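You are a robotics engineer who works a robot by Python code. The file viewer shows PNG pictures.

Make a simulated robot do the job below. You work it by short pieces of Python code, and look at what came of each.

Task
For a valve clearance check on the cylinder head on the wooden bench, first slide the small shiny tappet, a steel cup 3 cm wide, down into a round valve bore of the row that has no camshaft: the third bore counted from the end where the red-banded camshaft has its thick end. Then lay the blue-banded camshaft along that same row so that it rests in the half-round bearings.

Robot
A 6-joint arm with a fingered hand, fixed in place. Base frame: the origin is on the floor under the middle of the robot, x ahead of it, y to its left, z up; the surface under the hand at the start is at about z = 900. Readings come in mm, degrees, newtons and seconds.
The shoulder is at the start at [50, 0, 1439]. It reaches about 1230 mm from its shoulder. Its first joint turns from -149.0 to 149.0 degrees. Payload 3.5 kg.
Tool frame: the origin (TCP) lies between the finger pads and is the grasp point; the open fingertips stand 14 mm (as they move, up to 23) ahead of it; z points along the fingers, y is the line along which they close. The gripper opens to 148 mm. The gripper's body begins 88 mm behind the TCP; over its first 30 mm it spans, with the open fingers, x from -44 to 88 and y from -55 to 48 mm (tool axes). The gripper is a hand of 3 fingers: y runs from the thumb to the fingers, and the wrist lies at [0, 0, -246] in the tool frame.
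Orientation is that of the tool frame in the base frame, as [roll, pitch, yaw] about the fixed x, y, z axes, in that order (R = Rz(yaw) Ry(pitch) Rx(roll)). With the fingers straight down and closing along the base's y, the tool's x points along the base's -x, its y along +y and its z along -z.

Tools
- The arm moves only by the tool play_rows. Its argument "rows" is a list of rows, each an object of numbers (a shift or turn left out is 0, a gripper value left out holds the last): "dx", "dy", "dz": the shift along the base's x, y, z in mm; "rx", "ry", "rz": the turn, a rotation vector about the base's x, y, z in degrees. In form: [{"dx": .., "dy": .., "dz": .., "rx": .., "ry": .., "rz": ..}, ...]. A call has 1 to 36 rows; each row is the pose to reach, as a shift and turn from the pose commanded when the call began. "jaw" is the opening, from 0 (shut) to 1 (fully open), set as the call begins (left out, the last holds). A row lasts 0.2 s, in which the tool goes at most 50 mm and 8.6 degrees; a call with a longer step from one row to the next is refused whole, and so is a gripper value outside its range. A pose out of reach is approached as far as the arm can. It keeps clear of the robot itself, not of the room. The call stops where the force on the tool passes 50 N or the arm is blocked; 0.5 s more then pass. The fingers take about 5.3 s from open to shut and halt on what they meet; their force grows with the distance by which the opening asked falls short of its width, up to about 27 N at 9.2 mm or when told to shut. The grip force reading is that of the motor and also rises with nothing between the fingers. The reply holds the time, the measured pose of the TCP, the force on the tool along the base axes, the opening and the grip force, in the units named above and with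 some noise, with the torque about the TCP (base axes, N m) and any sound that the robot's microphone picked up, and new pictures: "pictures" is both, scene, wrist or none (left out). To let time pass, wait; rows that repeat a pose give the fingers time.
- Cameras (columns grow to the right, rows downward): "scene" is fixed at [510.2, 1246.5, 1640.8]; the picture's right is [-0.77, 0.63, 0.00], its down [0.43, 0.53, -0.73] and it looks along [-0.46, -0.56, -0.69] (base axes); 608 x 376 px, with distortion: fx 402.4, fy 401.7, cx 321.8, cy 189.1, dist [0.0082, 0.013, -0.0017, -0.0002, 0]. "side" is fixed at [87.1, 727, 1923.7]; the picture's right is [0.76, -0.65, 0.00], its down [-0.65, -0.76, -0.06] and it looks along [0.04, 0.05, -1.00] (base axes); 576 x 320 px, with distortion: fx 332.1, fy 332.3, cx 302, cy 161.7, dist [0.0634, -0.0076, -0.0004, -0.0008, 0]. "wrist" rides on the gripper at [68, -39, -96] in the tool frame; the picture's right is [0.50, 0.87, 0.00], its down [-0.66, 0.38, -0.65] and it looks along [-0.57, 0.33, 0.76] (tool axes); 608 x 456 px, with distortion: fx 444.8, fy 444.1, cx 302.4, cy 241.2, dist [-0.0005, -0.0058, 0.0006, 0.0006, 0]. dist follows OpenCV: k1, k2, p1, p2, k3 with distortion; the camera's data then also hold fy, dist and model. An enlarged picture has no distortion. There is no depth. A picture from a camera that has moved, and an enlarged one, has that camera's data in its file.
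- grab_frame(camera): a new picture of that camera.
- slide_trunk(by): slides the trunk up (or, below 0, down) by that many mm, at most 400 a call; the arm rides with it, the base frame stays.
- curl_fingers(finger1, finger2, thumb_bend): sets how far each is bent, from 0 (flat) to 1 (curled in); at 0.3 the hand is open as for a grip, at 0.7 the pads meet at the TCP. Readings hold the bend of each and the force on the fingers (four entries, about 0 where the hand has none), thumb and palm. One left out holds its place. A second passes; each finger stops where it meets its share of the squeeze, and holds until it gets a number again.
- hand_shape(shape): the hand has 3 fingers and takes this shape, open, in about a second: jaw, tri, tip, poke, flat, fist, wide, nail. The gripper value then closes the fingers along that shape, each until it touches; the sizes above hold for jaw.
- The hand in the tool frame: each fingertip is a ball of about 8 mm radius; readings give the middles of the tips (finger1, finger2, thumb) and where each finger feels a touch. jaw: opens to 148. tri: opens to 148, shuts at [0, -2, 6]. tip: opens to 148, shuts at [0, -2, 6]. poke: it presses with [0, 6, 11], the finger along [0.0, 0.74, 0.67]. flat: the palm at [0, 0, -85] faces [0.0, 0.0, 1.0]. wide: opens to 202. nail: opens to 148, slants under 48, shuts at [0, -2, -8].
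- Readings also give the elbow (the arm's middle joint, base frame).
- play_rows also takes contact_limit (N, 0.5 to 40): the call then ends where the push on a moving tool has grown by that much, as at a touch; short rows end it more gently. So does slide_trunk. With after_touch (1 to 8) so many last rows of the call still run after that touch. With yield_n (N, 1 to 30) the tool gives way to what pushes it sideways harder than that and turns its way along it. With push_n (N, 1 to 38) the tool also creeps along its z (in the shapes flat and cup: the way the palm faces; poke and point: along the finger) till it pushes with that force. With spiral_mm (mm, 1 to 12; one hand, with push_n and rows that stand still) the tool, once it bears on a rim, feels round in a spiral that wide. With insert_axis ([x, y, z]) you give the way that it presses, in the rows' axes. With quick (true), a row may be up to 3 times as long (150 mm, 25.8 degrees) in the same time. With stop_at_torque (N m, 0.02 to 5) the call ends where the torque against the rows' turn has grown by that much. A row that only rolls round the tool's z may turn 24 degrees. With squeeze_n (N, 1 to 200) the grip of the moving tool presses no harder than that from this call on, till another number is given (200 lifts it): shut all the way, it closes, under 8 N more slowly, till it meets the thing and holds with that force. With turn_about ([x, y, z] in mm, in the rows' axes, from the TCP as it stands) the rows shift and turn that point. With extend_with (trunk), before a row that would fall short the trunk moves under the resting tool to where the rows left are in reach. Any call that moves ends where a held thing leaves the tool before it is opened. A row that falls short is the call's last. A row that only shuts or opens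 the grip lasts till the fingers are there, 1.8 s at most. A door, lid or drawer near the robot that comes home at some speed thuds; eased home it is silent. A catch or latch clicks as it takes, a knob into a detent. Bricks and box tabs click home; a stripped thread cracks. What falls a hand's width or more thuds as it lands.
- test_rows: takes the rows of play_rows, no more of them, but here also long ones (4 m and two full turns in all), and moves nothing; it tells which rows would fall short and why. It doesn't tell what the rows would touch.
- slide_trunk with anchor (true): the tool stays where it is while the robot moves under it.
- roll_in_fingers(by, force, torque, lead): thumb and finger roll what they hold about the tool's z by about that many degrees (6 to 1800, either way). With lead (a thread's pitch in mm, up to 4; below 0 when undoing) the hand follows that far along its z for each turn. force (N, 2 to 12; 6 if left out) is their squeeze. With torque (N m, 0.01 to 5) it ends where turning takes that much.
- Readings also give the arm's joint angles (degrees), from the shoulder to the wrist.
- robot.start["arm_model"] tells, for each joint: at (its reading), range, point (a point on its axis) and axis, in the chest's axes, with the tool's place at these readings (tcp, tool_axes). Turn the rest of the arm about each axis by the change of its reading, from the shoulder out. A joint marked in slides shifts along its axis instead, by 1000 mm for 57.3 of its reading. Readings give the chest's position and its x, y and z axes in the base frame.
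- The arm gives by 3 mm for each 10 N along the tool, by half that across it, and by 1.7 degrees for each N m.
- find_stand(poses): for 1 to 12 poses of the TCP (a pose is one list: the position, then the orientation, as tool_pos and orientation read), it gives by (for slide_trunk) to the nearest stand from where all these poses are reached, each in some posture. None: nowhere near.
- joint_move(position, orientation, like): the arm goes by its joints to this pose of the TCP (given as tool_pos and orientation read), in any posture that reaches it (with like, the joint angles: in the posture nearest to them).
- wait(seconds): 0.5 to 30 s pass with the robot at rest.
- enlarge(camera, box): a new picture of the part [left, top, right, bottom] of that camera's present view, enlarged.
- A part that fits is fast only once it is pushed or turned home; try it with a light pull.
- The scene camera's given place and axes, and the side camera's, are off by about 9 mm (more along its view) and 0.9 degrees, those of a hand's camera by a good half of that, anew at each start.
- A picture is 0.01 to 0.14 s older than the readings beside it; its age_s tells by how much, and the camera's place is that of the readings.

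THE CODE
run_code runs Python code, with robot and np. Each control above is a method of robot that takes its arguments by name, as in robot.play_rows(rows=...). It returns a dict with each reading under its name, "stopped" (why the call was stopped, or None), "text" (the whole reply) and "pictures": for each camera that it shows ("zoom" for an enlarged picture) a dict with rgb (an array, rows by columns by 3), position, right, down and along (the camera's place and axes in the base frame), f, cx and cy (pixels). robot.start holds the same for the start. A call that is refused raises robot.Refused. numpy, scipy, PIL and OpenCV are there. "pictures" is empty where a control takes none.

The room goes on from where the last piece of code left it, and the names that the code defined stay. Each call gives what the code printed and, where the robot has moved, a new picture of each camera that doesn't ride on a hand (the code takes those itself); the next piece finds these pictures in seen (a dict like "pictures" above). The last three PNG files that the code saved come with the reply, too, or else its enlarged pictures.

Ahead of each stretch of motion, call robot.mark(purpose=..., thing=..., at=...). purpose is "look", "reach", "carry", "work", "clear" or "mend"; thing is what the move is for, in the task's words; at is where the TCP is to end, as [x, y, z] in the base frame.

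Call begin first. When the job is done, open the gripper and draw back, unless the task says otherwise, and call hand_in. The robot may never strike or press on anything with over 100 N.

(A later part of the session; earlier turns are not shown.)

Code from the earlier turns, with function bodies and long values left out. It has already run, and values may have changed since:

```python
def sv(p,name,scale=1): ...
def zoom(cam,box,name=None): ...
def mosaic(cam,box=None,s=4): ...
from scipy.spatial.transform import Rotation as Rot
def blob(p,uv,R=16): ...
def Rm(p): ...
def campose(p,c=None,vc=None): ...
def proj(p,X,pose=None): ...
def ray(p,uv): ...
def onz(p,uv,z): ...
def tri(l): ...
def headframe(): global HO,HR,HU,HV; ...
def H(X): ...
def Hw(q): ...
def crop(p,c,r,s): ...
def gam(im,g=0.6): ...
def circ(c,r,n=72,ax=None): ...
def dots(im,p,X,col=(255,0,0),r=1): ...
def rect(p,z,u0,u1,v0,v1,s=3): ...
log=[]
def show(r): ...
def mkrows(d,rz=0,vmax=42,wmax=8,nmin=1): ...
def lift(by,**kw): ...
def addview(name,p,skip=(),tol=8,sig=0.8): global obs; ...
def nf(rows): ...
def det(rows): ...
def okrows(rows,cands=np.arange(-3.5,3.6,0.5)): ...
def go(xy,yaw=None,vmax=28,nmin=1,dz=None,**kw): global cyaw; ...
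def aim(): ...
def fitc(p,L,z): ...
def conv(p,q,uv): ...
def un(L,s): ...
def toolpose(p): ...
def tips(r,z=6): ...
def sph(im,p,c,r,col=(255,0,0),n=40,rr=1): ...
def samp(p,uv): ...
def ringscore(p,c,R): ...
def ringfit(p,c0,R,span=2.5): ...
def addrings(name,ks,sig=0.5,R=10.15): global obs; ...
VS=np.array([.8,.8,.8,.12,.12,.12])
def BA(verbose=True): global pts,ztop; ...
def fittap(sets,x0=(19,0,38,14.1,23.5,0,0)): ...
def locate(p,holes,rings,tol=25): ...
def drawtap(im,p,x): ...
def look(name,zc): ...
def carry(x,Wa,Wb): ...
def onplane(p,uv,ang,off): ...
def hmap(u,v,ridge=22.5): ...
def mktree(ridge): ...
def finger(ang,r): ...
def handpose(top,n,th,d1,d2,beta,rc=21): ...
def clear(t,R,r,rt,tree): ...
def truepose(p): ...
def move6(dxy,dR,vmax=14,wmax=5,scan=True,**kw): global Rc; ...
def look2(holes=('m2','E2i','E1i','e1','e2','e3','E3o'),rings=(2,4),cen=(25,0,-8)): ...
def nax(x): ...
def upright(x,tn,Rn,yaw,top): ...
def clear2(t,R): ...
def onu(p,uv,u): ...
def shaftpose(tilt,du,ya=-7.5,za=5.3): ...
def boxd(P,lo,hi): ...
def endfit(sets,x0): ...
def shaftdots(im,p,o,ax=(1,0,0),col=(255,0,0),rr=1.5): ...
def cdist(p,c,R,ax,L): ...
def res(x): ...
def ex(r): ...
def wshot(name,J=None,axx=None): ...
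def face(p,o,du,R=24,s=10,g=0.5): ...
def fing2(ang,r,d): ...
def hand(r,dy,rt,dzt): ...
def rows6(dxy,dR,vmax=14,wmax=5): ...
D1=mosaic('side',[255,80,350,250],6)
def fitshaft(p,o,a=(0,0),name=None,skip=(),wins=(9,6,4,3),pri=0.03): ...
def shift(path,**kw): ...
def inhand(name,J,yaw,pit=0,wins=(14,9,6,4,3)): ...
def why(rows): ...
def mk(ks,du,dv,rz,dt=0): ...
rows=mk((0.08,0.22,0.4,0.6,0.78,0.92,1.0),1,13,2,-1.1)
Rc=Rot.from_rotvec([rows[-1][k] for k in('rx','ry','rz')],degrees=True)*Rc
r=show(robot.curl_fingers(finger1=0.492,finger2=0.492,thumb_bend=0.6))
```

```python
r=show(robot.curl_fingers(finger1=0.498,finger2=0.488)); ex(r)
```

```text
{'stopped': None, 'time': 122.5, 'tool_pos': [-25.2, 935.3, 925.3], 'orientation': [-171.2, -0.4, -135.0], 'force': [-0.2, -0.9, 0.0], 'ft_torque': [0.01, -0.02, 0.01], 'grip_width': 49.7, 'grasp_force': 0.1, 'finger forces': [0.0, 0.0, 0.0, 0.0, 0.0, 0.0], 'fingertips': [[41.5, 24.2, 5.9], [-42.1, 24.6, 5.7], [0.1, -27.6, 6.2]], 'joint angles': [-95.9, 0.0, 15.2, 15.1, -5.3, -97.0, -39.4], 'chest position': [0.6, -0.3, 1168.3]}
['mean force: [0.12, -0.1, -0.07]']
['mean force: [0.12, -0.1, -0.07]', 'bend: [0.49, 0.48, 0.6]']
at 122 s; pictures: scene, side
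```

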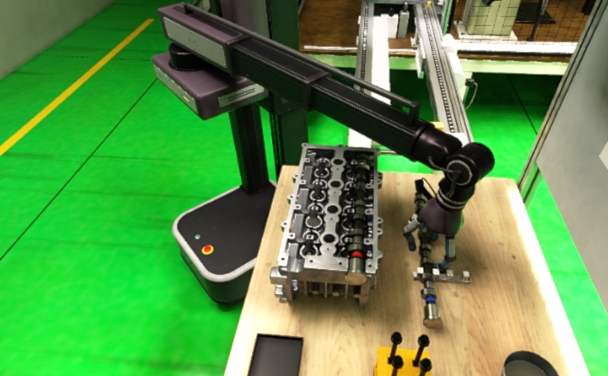

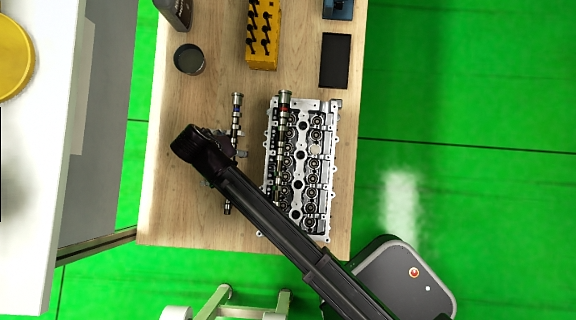

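```python
r=shift([(0.3,-2.5),(0.7,-5.5),(0.8,-7.3)])
r=show(robot.curl_fingers(finger1=0.506,finger2=0.503,thumb_bend=0.715)); ex(r)
W63=inhand('w63.png',[-21.5,8.5,-1.5],0.2)
```

```text
ok [-2.  -1.5 -1.  -0.5  0.   0.5  1.   1.5  2.   2.5] dz 0.25 rows 3
{'stopped': None, 'time': 123.7, 'tool_pos': [-20.3, 931.7, 924.5], 'orientation': [-171.2, -0.4, -134.8], 'force': [-4.4, 2.2, -0.3], 'ft_torque': [0.03, -0.06, 0.14], 'grip_width': 49.2, 'grasp_force': 2.8, 'finger forces': [2.1, 3.3, 0.0, 0.0, 0.0, 0.0], 'fingertips': [[40.3, 23.8, 6.4], [-41.7, 25.0, 5.7], [0.1, -27.6, 6.2]], 'joint angles': [-95.7, 0.0, 15.0, 15.0, -5.3, -96.8, -39.9], 'chest position': [0.2, 0.0, 1168.3]}
['touch: [[41.1, 18.1, 3.5], [-59.3, 25.8, -9.9], -]', "joints allow a turn about the tool's z of: [210.0, -130.0]"]
['bend: [0.49, 0.48, 0.6]', 'touch: [[41.1, 18.1, 3.5], [-59.3, 25.8, -9.9], -]']
{'stopped': None, 'time': 124.7, 'tool_pos': [-17.1, 930.4, 923.7], 'orientation': [-171.1, -0.3, -135.1], 'force': [-1.2, -3.4, 0.3], 'ft_torque': [0.0, -0.09, 0.09], 'grip_width': 38.2, 'grasp_force': 16.5, 'finger forces': [7.7, 9.0, 0.0, 0.0, 16.7, 0.0], 'fingertips': [[37.9, 25.6, 6.6], [-38.4, 25.5, 5.2], [-0.1, -8.9, 8.1]], 'joint angles': [-95.6, 0.0, 15.0, 14.9, -5.4, -97.0, -39.8], 'chest position': [0.6, -0.1, 1168.2]}
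['mean force: [-3.29, 1.49, -0.16]', 'touch: [[39.6, 21.5, 3.0], [-38.9, 21.4, 2.7], [0.2, -3.3, 6.3]]']
['mean force: [-3.29, 1.49, -0.16]', 'bend: [0.49, 0.5, 0.7]', 'touch: [[39.6, 21.5, 3.0], [-38.9, 21.4, 2.7], [0.2, -3.3, 6.3]]']
n 52 med 0.35 J [  17.72  245.71 -110.56] yaw,pitch [ 0.22 -0.01] in tool [-21.18   7.73  -1.19] [ 0.09 -0.21]
at 125 s; pictures: scene, side, w63.png
```

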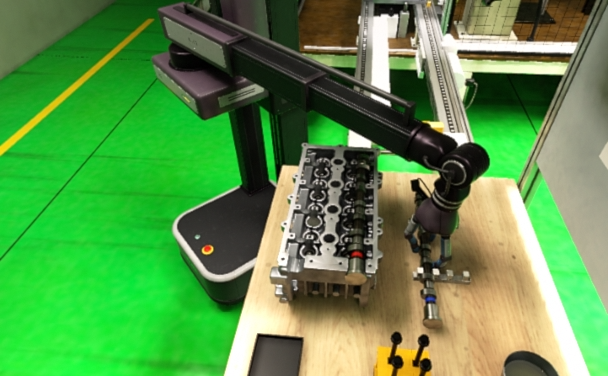

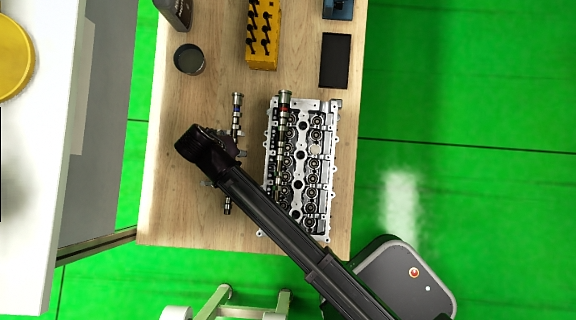

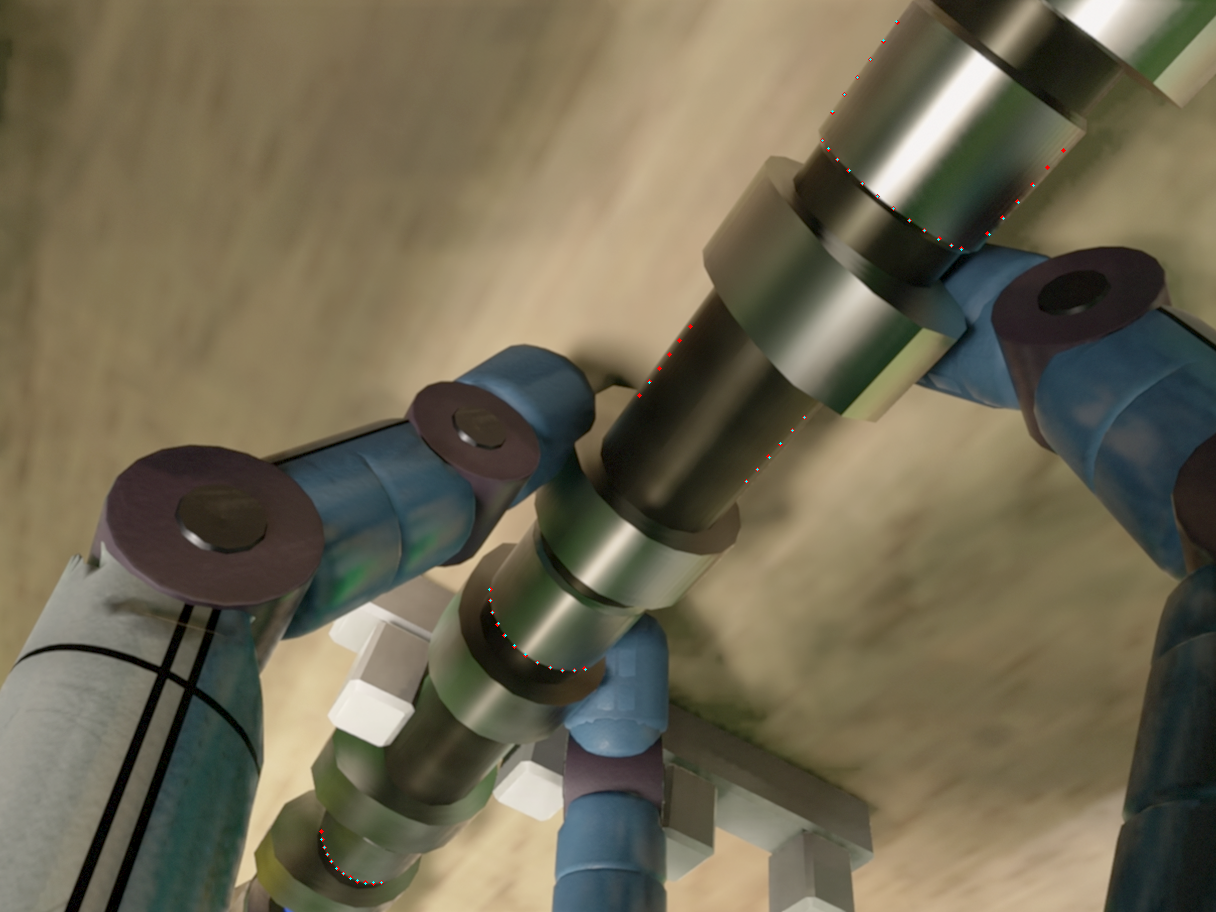

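```python
tg,Rg=shaftpose(24,-21,8,0)
robot.mark(purpose='carry',thing='blue-banded camshaft',at=[float(x) for x in Hw(tg+np.array([4,-18,0]))])
r=lift(12); ex(r)
W64=inhand('w64.png',[-21.2,8,0],0.1)
```

```text
{'stopped': None, 'time': 125.8, 'tool_pos': [-19.9, 931.4, 939.5], 'orientation': [-171.3, -0.4, -135.0], 'force': [-0.3, 0.3, -10.8], 'ft_torque': [-0.17, 0.05, -0.01], 'grip_width': 37.3, 'grasp_force': 16.5, 'finger forces': [7.5, 9.1, 0.0, 0.0, 15.9, 0.1], 'fingertips': [[39.1, 26.9, 5.9], [-37.2, 27.0, 5.8], [-0.1, -8.9, 8.1]], 'joint angles': [-95.6, 0.0, 15.0, 15.0, -5.2, -96.9, -39.8], 'chest position': [-0.2, 1.1, 1183.5]}
['touch: [[40.5, 22.0, 3.3], [-39.2, 21.7, 3.6], [0.5, -3.7, 6.4]]']
['bend: [0.49, 0.49, 0.7]', 'touch: [[40.5, 22.0, 3.3], [-39.2, 21.7, 3.6], [0.5, -3.7, 6.4]]']
n 53 med 0.27 J [ 16.98 249.44 -97.33] yaw,pitch [-0.42 -1.67] in tool [-21.71   8.66  -0.42] [-0.16  1.29]
at 126 s; pictures: scene, side, w64.png
```

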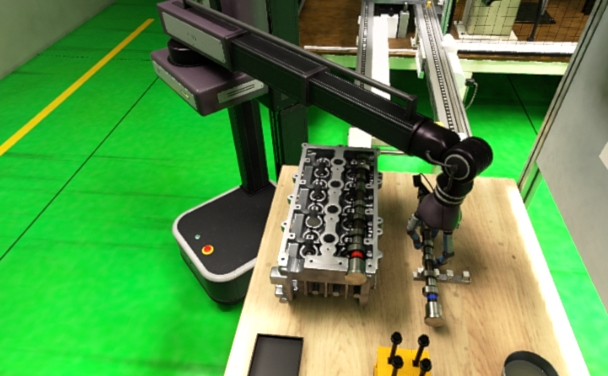

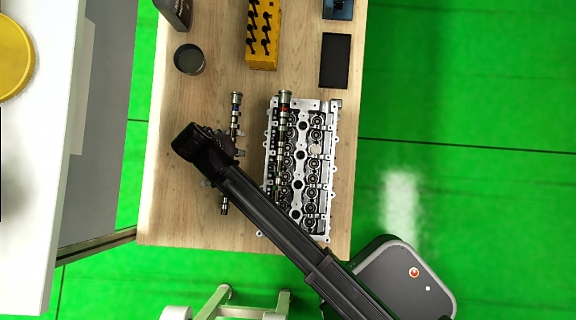

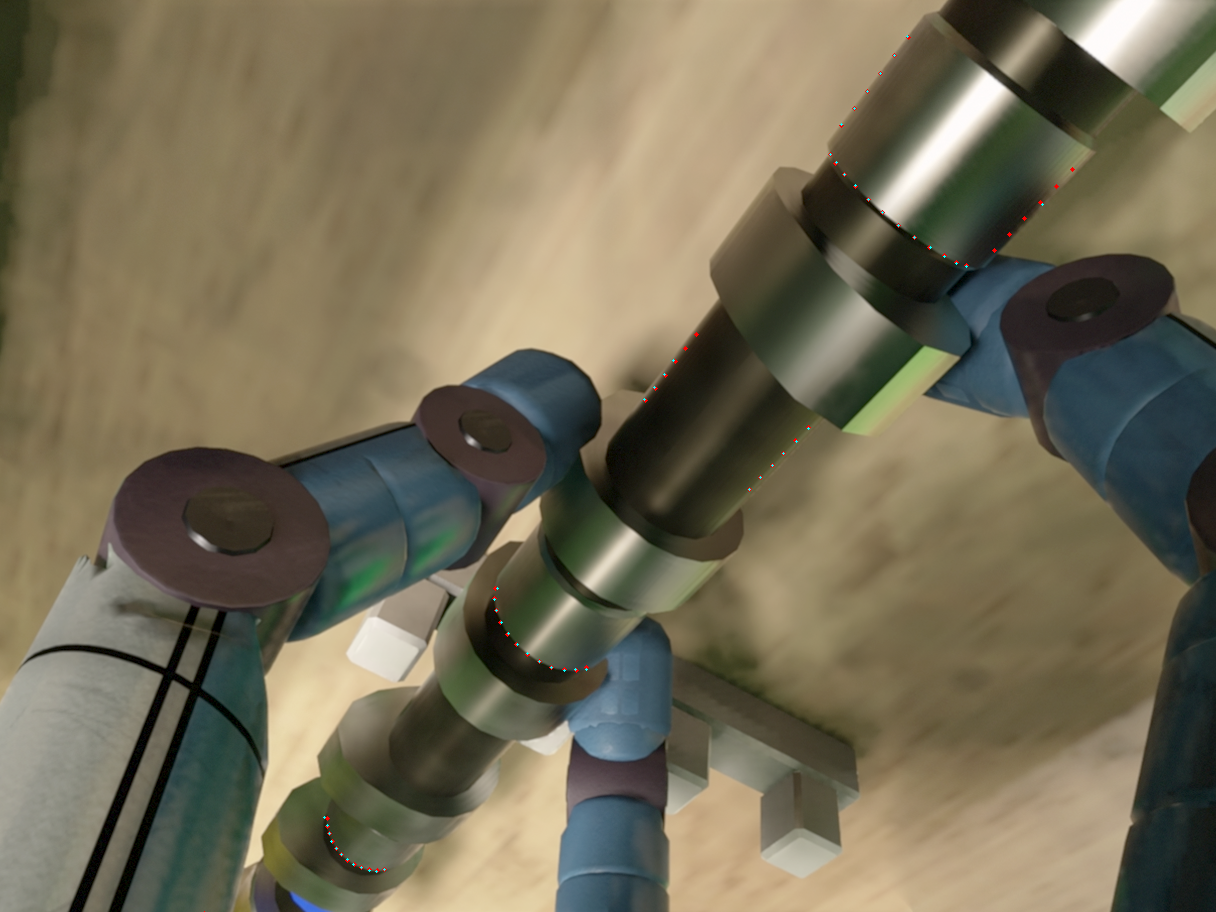

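```python
r=show(robot.wait(seconds=2)); ex(r)
W65=inhand('w65.png',[-21.7,8.7,-0.4],-0.1,1.3)
S65=mosaic('scene',[385,170,486,345],6); sv(gam(S65['rgb'],0.7),'s65.png')
```

```text
{'stopped': None, 'time': 127.8, 'tool_pos': [-19.6, 931.1, 939.6], 'orientation': [-171.2, -0.2, -135.0], 'force': [-0.6, 0.1, -9.3], 'ft_torque': [-0.16, 0.02, 0.0], 'grip_width': 37.4, 'grasp_force': 16.2, 'finger forces': [7.7, 9.2, 0.0, 0.0, 15.8, 0.0], 'fingertips': [[39.1, 26.9, 5.9], [-37.2, 27.0, 5.8], [-0.1, -8.9, 8.1]], 'joint angles': [-95.6, 0.0, 15.0, 14.9, -5.4, -96.8, -39.7], 'chest position': [-0.2, 1.2, 1183.6]}
['mean force: [-0.11, -0.1, -9.92]', 'touch: [[39.7, 22.0, 2.9], [-39.3, 22.1, 3.9], [0.0, -4.4, 6.6]]']
['mean force: [-0.11, -0.1, -9.92]', 'bend: [0.49, 0.49, 0.7]', 'touch: [[39.7, 22.0, 2.9], [-39.3, 22.1, 3.9], [0.0, -4.4, 6.6]]']
n 54 med 0.35 J [ 18.34 249.26 -97.36] yaw,pitch [-0.32 -1.42] in tool [-21.64   8.61  -0.55] [-0.11  1.31]
at 128 s; pictures: scene, side, w65.png, s65.png
```

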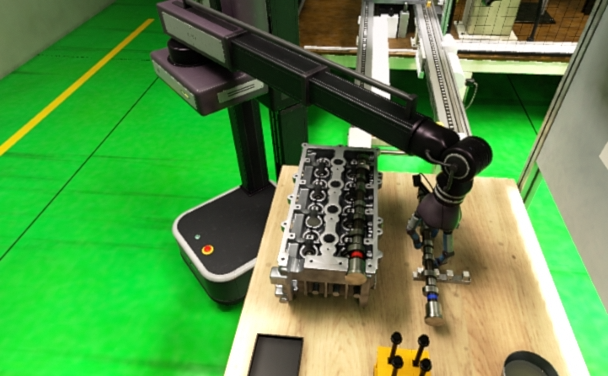

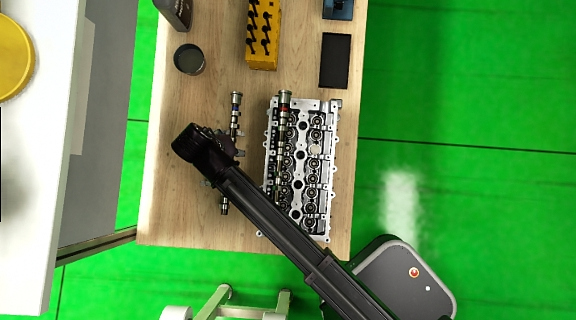

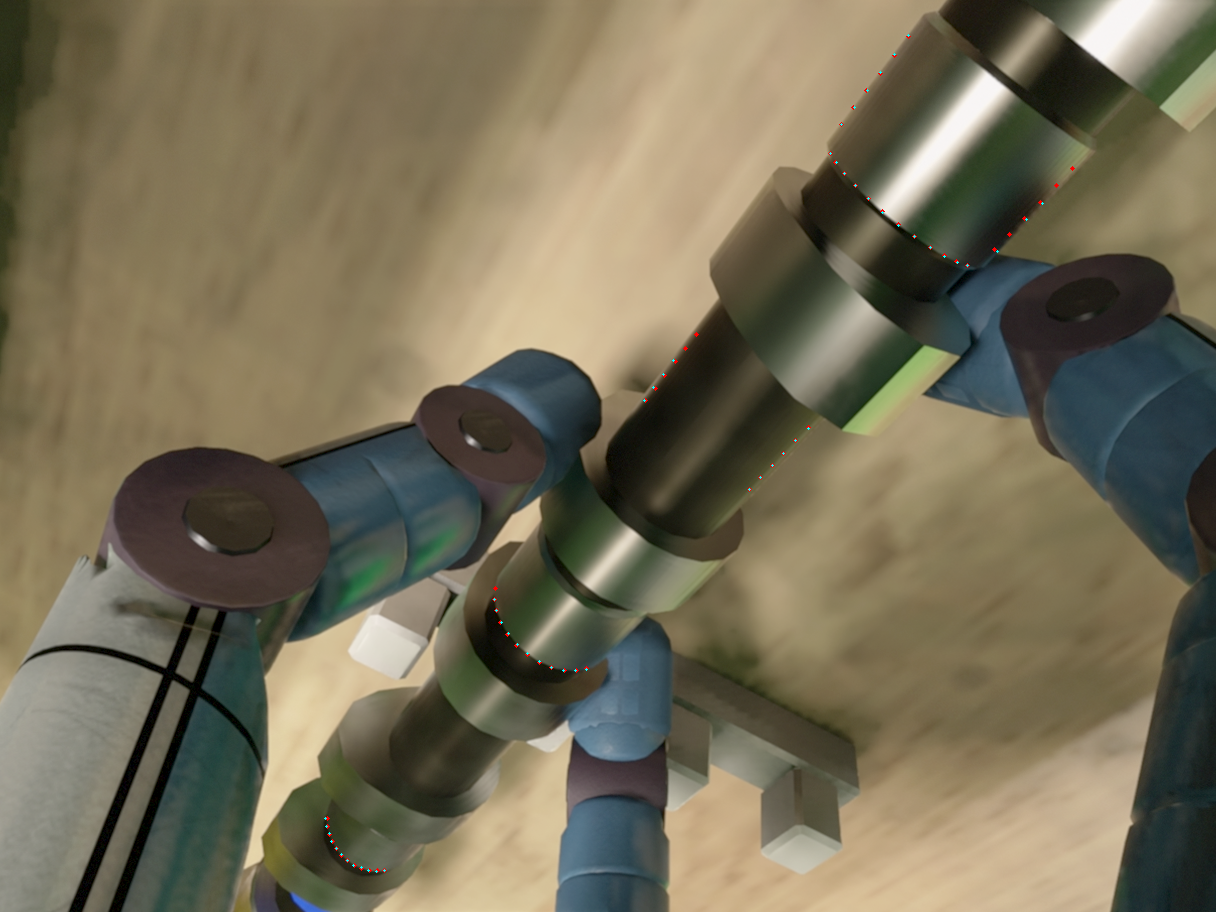

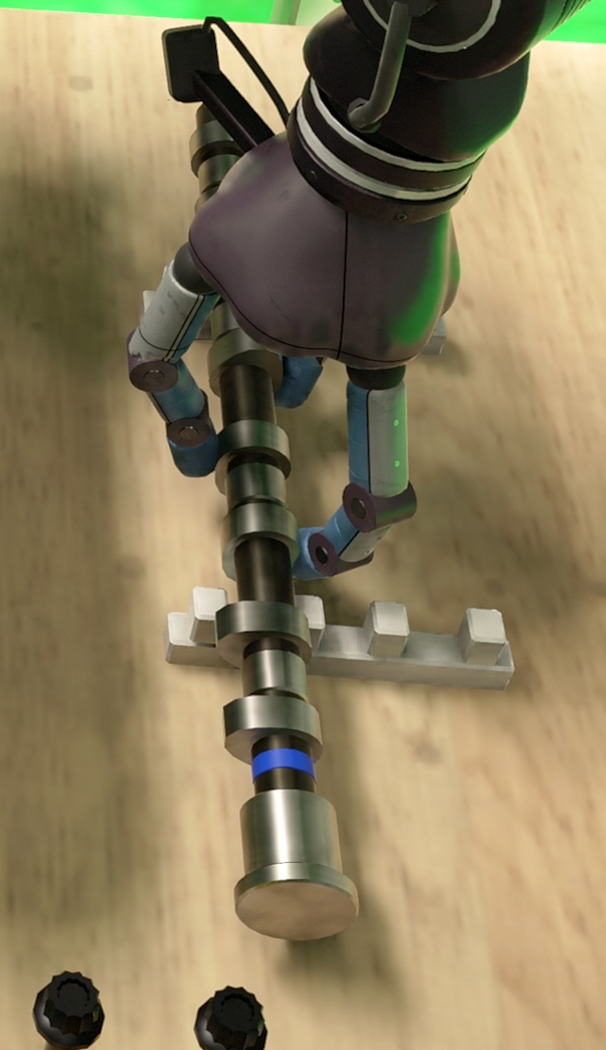

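```python
r=lift(150); ex(r)
W66=inhand('w66.png',W65['J'],-0.1,1.3)
def goal(W,tilt,J=(3,-18,0)):
    _,R0=shaftpose(tilt,0)
    Ra,_=Rot.align_vectors([[-1,0,0]],[W['a']])
    Rg=R0@Ra.as_matrix(); return np.array(J)-Rg@W['J'],Rg
tn,Rn=truepose(W66)
if r['stopped'] is None and r['force'][2]<-8 and W66['J'][2]<1 and abs(W66['a'][2])<0.045 and (tn+Rn@W66['J'])[2]>48:
    tg,Rg=goal(W66,28)
    r=move6((HR@(tg-tn))[:2],Rot.from_matrix(HR@Rg@Rn.T@HR.T),vmax=16); ex(r)
    W67=inhand('w67.png',W66['J'],-0.1,1.3)
```

```text
{'stopped': None, 'time': 130.1, 'tool_pos': [-18.7, 931.5, 1089.1], 'orientation': [-171.2, -0.2, -135.0], 'force': [-0.7, 0.1, -10.1], 'ft_torque': [-0.17, 0.03, -0.01], 'grip_width': 37.3, 'grasp_force': 16.2, 'finger forces': [7.6, 9.1, 0.1, 0.1, 15.9, 0.0], 'fingertips': [[39.1, 26.9, 5.9], [-37.2, 27.0, 5.8], [-0.1, -8.9, 8.1]], 'joint angles': [-95.6, 0.0, 15.0, 14.9, -5.4, -96.8, -39.7], 'chest position': [-0.1, 1.0, 1333.8]}
['touch: [[39.7, 23.0, 2.8], [-39.5, 21.6, 4.1], [-0.3, -3.9, 5.8]]']
['bend: [0.49, 0.49, 0.7]', 'touch: [[39.7, 23.0, 2.8], [-39.5, 21.6, 4.1], [-0.3, -3.9, 5.8]]']
n 51 med 0.57 J [ 18.38 250.03  51.86] yaw,pitch [-0.27 -1.51] in tool [-21.6    8.67  -0.64] [-0.07  1.36]
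ok [-1.5 -1.  -0.5  0.   0.5] dz -0.5 rows 26
{'stopped': None, 'time': 136.0, 'tool_pos': [161.6, 732.0, 1113.7], 'orientation': [-152.1, 1.1, -134.5], 'force': [0.6, 0.7, -9.5], 'ft_torque': [-0.17, 0.04, 0.0], 'grip_width': 37.6, 'grasp_force': 16.8, 'finger forces': [8.3, 10.5, 0.0, 0.0, 14.8, 0.0], 'fingertips': [[39.1, 26.9, 5.9], [-37.9, 27.7, 7.0], [-0.3, -8.0, 6.4]], 'joint angles': [-88.2, 0.0, 10.6, 10.5, -22.0, -107.6, -50.6], 'chest position': [0.2, 0.6, 1333.5]}
['touch: [[39.2, 22.8, 2.8], [-39.4, 23.3, 4.3], [0.7, -2.9, 6.2]]', "joints allow a turn about the tool's z of: [220.0, -120.0]"]
['bend: [0.49, 0.49, 0.7]', 'touch: [[39.2, 22.8, 2.8], [-39.4, 23.3, 4.3], [0.7, -2.9, 6.2]]']
n 51 med 0.31 J [  3.49 -17.4   75.43] yaw,pitch [ 0.57 -0.2 ] in tool [-21.6   10.11  -0.69] [0.6  1.23]
at 136 s; pictures: scene, side, w66.png, w67.png
```

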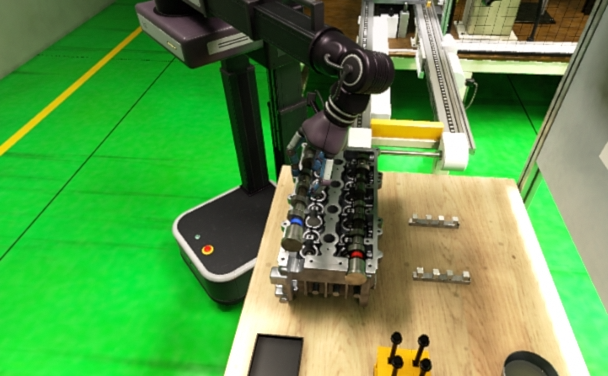

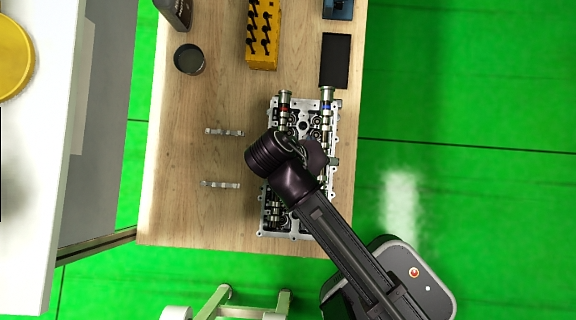

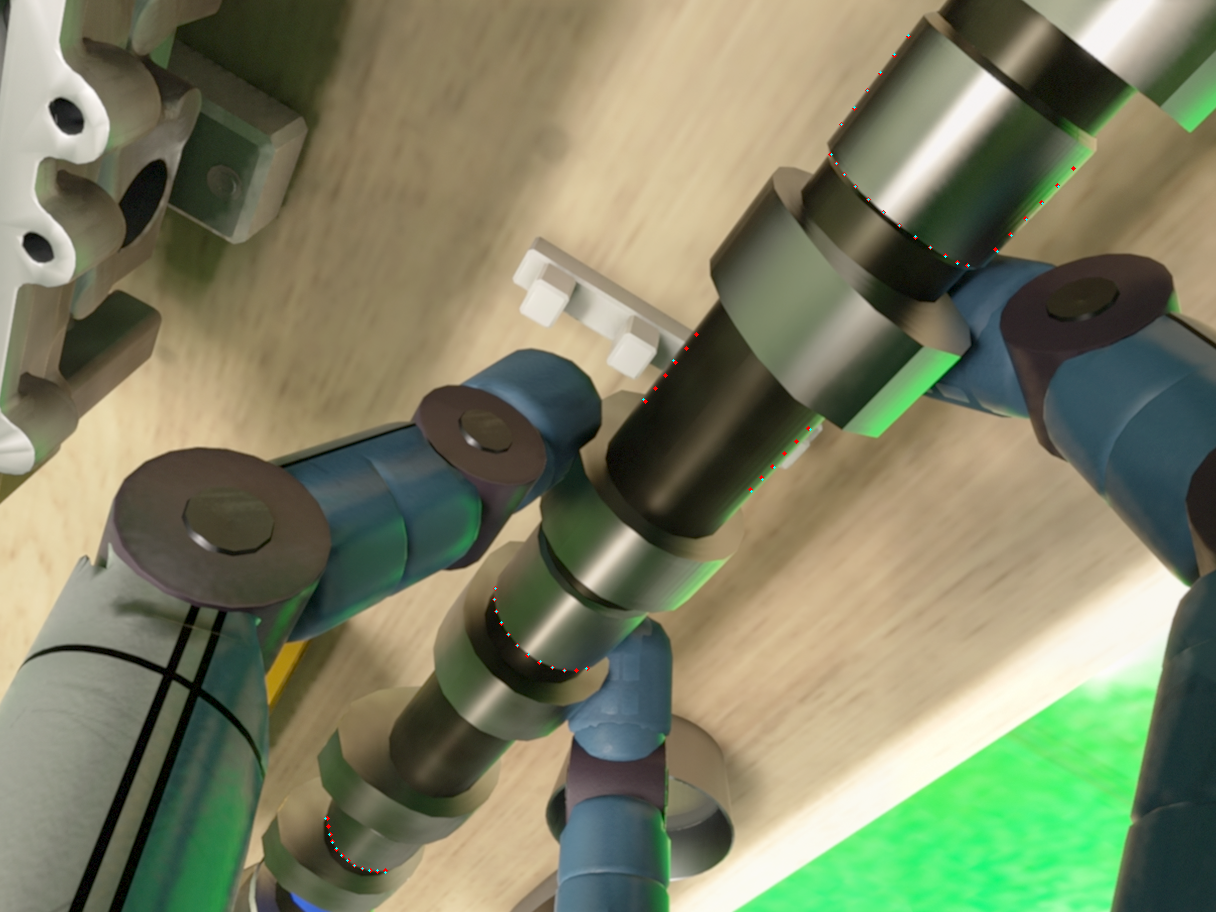

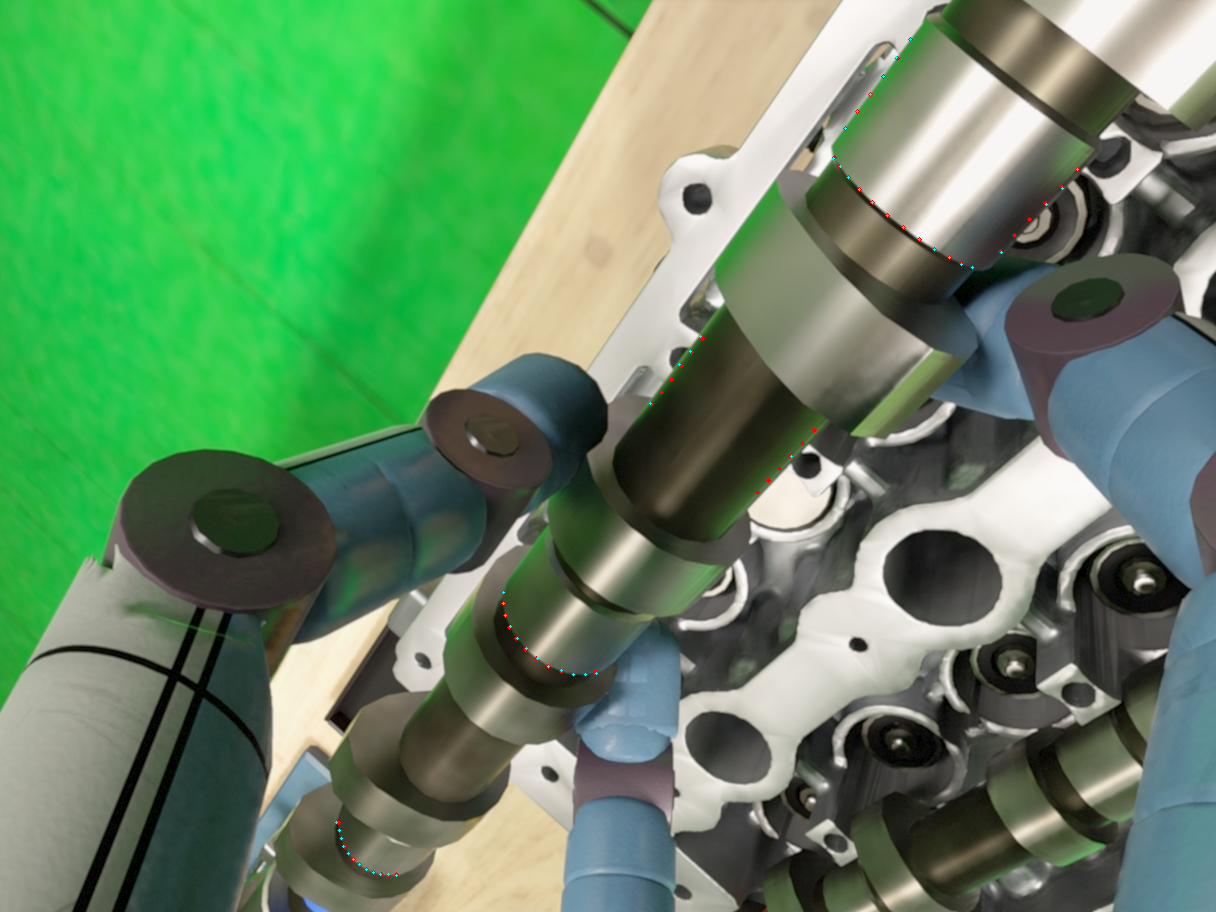

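```python
for n,X in pts.items():
    uv=proj(W67,X)
    if 0<uv[0]<1216 and 0<uv[1]<912: print(n,H(X).round(1),uv.round(0))
D2=mosaic('side',[262,75,358,250],6); S2=mosaic('scene',[270,130,400,310],6)
t,R=truepose(W67); J=t+R@W67['J']; a=R@W67['a']
im=gam(D2['rgb'].copy(),0.8); shaftdots(im,D2,J,a,rr=1); sv(im,'d2.png')
im=gam(S2['rgb'].copy(),0.8); shaftdots(im,S2,J,a,rr=1); sv(im,'s2.png')
print(VS)
```

```text
E0i [138.  10.   0.] [545. 771.]
E0o [137.9 -43.    0. ] [419. 657.]
E1i [80. -0. -0.] [616. 651.]
E1o [ 79.9 -36.    0. ] [518. 564.]
E2i [0. 0. 0.] [801. 460.]
E2o [  0. -36.   0.] [677. 355.]
E3i [-79.9  -0.   -0. ] [1102.  150.]
E3o [-79.9 -35.9  -0. ] [935.  17.]
R0i [138.   63.9  -0. ] [677. 889.]
R1i [79.9 75.9 -0. ] [831. 839.]
R2i [-0.1 75.9  0. ] [1073.  690.]
R2o [  0.  111.9   0. ] [1206.  803.]
e1 [ 49.9 -54.    0. ] [517. 450.]
e2 [-30. -54.   0.] [691. 193.]
m1 [107.1  38.1  -0. ] [668. 788.]
m2 [27.1 38.1 -0. ] [853. 640.]
m3 [-52.8  38.1  -0. ] [1144.  408.]
ring1 [ 98.8  -0.2 -28.3] [622. 631.]
ring2 [ 61.   -0.  -28.3] [691. 561.]
ring3 [ 19.   -0.  -28.4] [782. 465.]
ring4 [-19.   -0.  -28.4] [882. 360.]
ring5 [-60.9  -0.  -28.2] [1021.  214.]
ring6 [-98.8  -0.1 -28.3] [1184.   44.]
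tapN [ 281.6  -33.6 -108.8] [451. 695.]
tapO [ 249.8  -62.3 -107.8] [433. 625.]
tray [ 225.4  -85.3 -121.3] [433. 551.]
[0.8  0.8  0.8  0.12 0.12 0.12]
at 136 s; pictures: d2.png, s2.png
```

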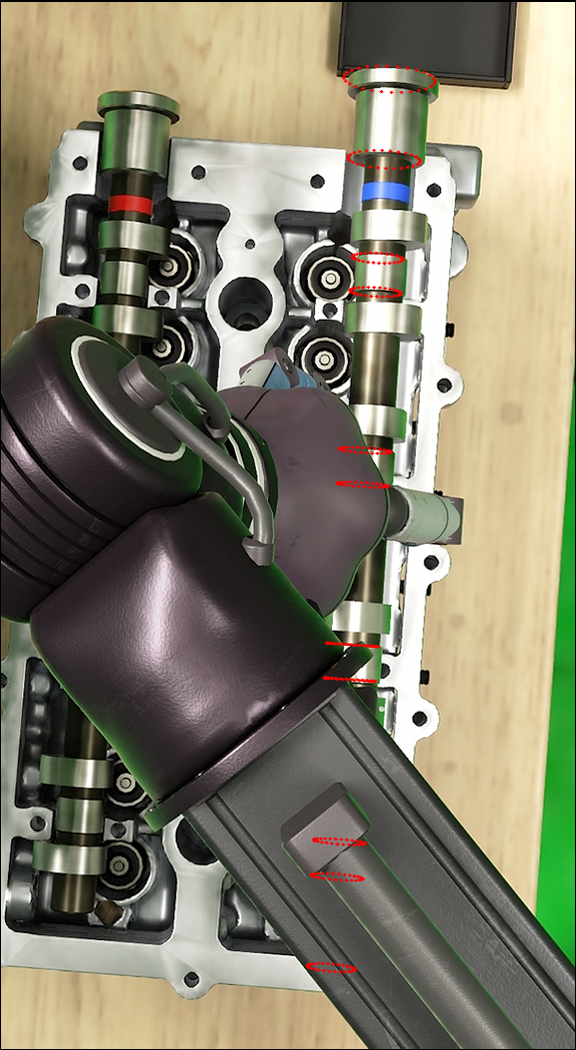

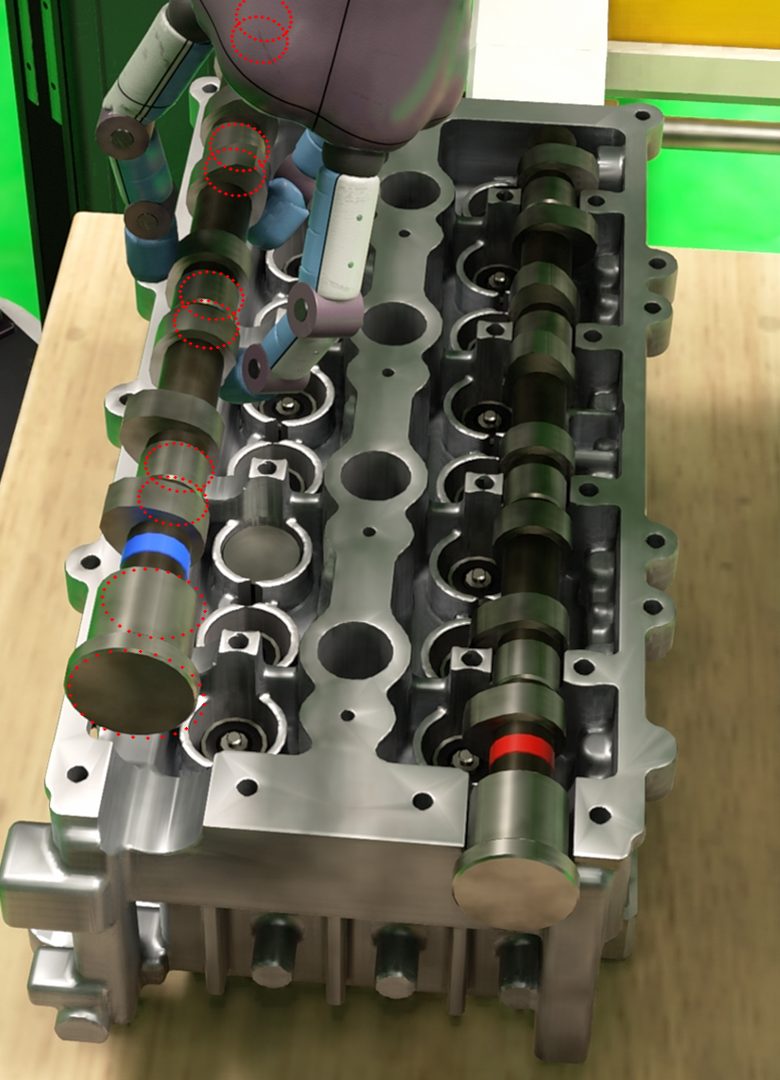

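```python
def rep(W):
    t,R=truepose(W); J=t+R@W['J']; a=R@W['a']
    print('J',J,'yaw,pitch',np.degrees(a[1:]),'thin',J-163*a,'thick',J+137*a,'tips',[(t+R@np.array(q)).round(1).tolist() for q in log[-1]['fingertips']]); return J,a
locate(W67,['E0i','E0o','E2i','E3i','R1i','R2i','e2','m2'],[]); J,a=rep(W67)
r=lift(-(J[2]-25)); ex(r)
W68=inhand('w68.png',W67['J'],0.6,1.2)
for n,X in pts.items():
    uv=proj(W68,X)
    if 0<uv[0]<1216 and 0<uv[1]<912: print(n,uv.round(0),end='; ')
rep(W68)
```

```text
{'E0i': 0.1, 'E0o': 0.5, 'R1i': 0.6, 'R2i': 0.2, 'e2': 0.6, 'm2': 0.2} [-0.98 -0.73 -0.34  0.05 -0.06  0.02]
J [  3.32 -18.81  75.82] yaw,pitch [ 0.5 -0.2] thin [-159.67  -20.23   76.37] thick [140.31 -17.61  75.35] tips [[-57.2, -7.7, 60.9], [19.8, -6.7, 61.1], [-17.8, -38.3, 77.6]]
{'stopped': None, 'time': 137.1, 'tool_pos': [161.8, 732.5, 1063.9], 'orientation': [-152.1, 1.1, -134.3], 'force': [-0.8, 0.4, -9.4], 'ft_torque': [-0.18, 0.01, 0.02], 'grip_width': 37.6, 'grasp_force': 17.1, 'finger forces': [8.3, 10.5, 0.0, 0.0, 14.8, 0.0], 'fingertips': [[39.1, 26.9, 5.9], [-37.9, 27.7, 7.0], [-0.3, -8.0, 6.4]], 'joint angles': [-88.2, 0.0, 10.6, 10.5, -22.0, -107.6, -50.6], 'chest position': [-0.3, 1.3, 1281.4]}
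['touch: [[39.9, 22.8, 3.2], [-38.8, 23.0, 4.1], [-0.2, -2.6, 6.6]]']
['bend: [0.49, 0.49, 0.7]', 'touch: [[39.9, 22.8, 3.2], [-38.8, 23.0, 4.1], [-0.2, -2.6, 6.6]]']
n 50 med 0.39 J [  3.37 -17.54  24.28] yaw,pitch [ 0.63 -0.26] in tool [-21.59  10.23  -0.72] [0.58 1.3 ]
E0i [453. 901.]; E0o [305. 766.]; E1i [523. 779.]; E1o [406. 673.]; E2i [731. 576.]; E2o [575. 442.]; E3i [1117.  198.]; E3o [888.  15.]; R2i [1074.  873.]; e1 [396. 543.]; e2 [582. 242.]; m2 [800. 791.]; m3 [1170.  538.]; ring1 [544. 737.]; ring2 [617. 664.]; ring3 [719. 561.]; ring4 [836. 443.]; ring5 [1009.  270.]; tapN [388. 762.]; tapO [365. 687.]; tray [365. 606.]; J [  3.37 -17.54  24.28] yaw,pitch [ 0.63 -0.26] thin [-159.62  -19.33   25.02] thick [140.36 -16.03  23.66] tips [[-57.2, -6.7, 9.4], [19.8, -5.5, 9.6], [-17.7, -37.2, 26.1]]
at 137 s; pictures: scene, side, w68.png
```

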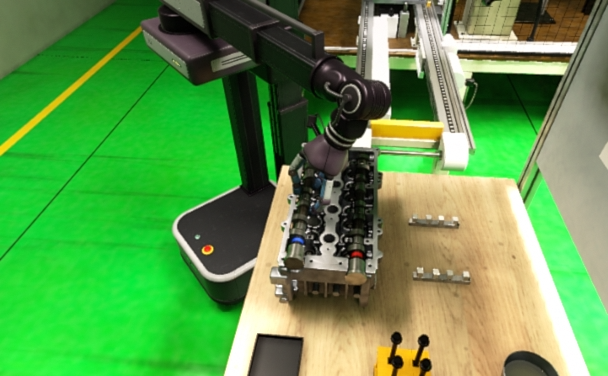

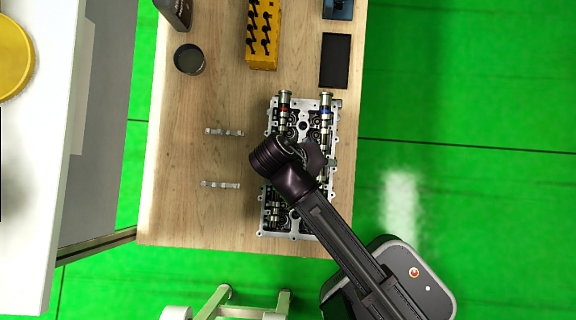

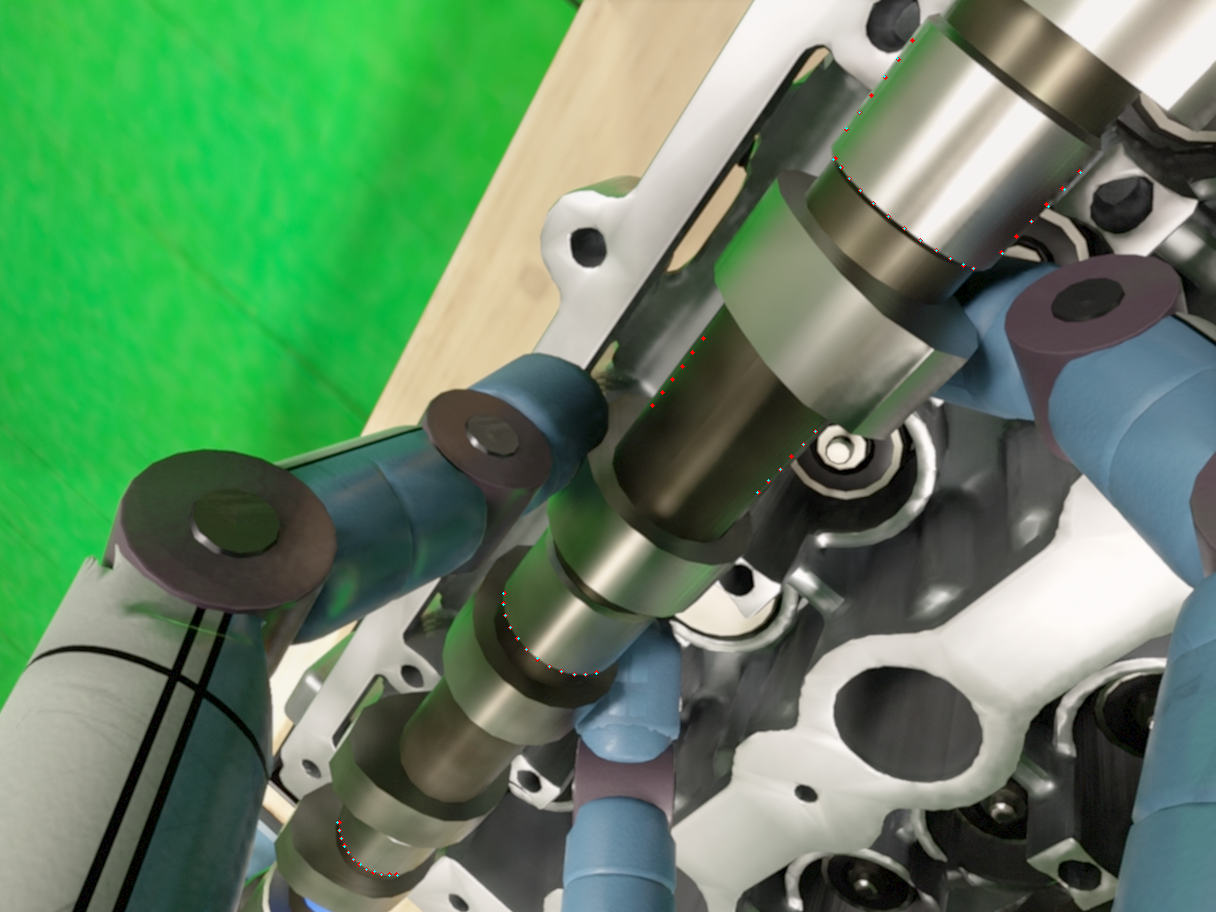

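```python
locate(W68,['E0o','E1i','E1o','E3i','R2i','e2','m2'],[]); J,a=rep(W68)
sv(rect(D1,0,100,180,-70,30,8),'d1.png')
sv(rect(D1,0,-230,-120,-70,30,8),'d1b.png')
D3=mosaic('side',[262,75,358,160],6); S3=mosaic('scene',[270,130,400,310],6)
im=gam(D3['rgb'].copy(),0.8); shaftdots(im,D3,J,a,rr=1)
im2=gam(S3['rgb'].copy(),0.8); shaftdots(im2,S3,J,a,rr=1)
sv(np.hstack([np.pad(im,((0,im2.shape[0]-im.shape[0]),(0,0),(0,0))),im2]),'s3.png')
```

```text
{'E0o': 0.5, 'E1i': 0.3, 'E1o': 0.3, 'R2i': 0.5, 'e2': 0.4, 'm2': 0.1} [-0.93 -0.44 -0.56  0.03 -0.07  0.07]
J [  3.27 -18.69  24.97] yaw,pitch [ 0.53 -0.24] thin [-159.73  -20.19   25.66] thick [140.26 -17.42  24.4 ] tips [[-57.3, -7.7, 10.1], [19.8, -6.7, 10.3], [-17.8, -38.4, 26.8]]
at 137 s; pictures: d1.png, d1b.png, s3.png
```

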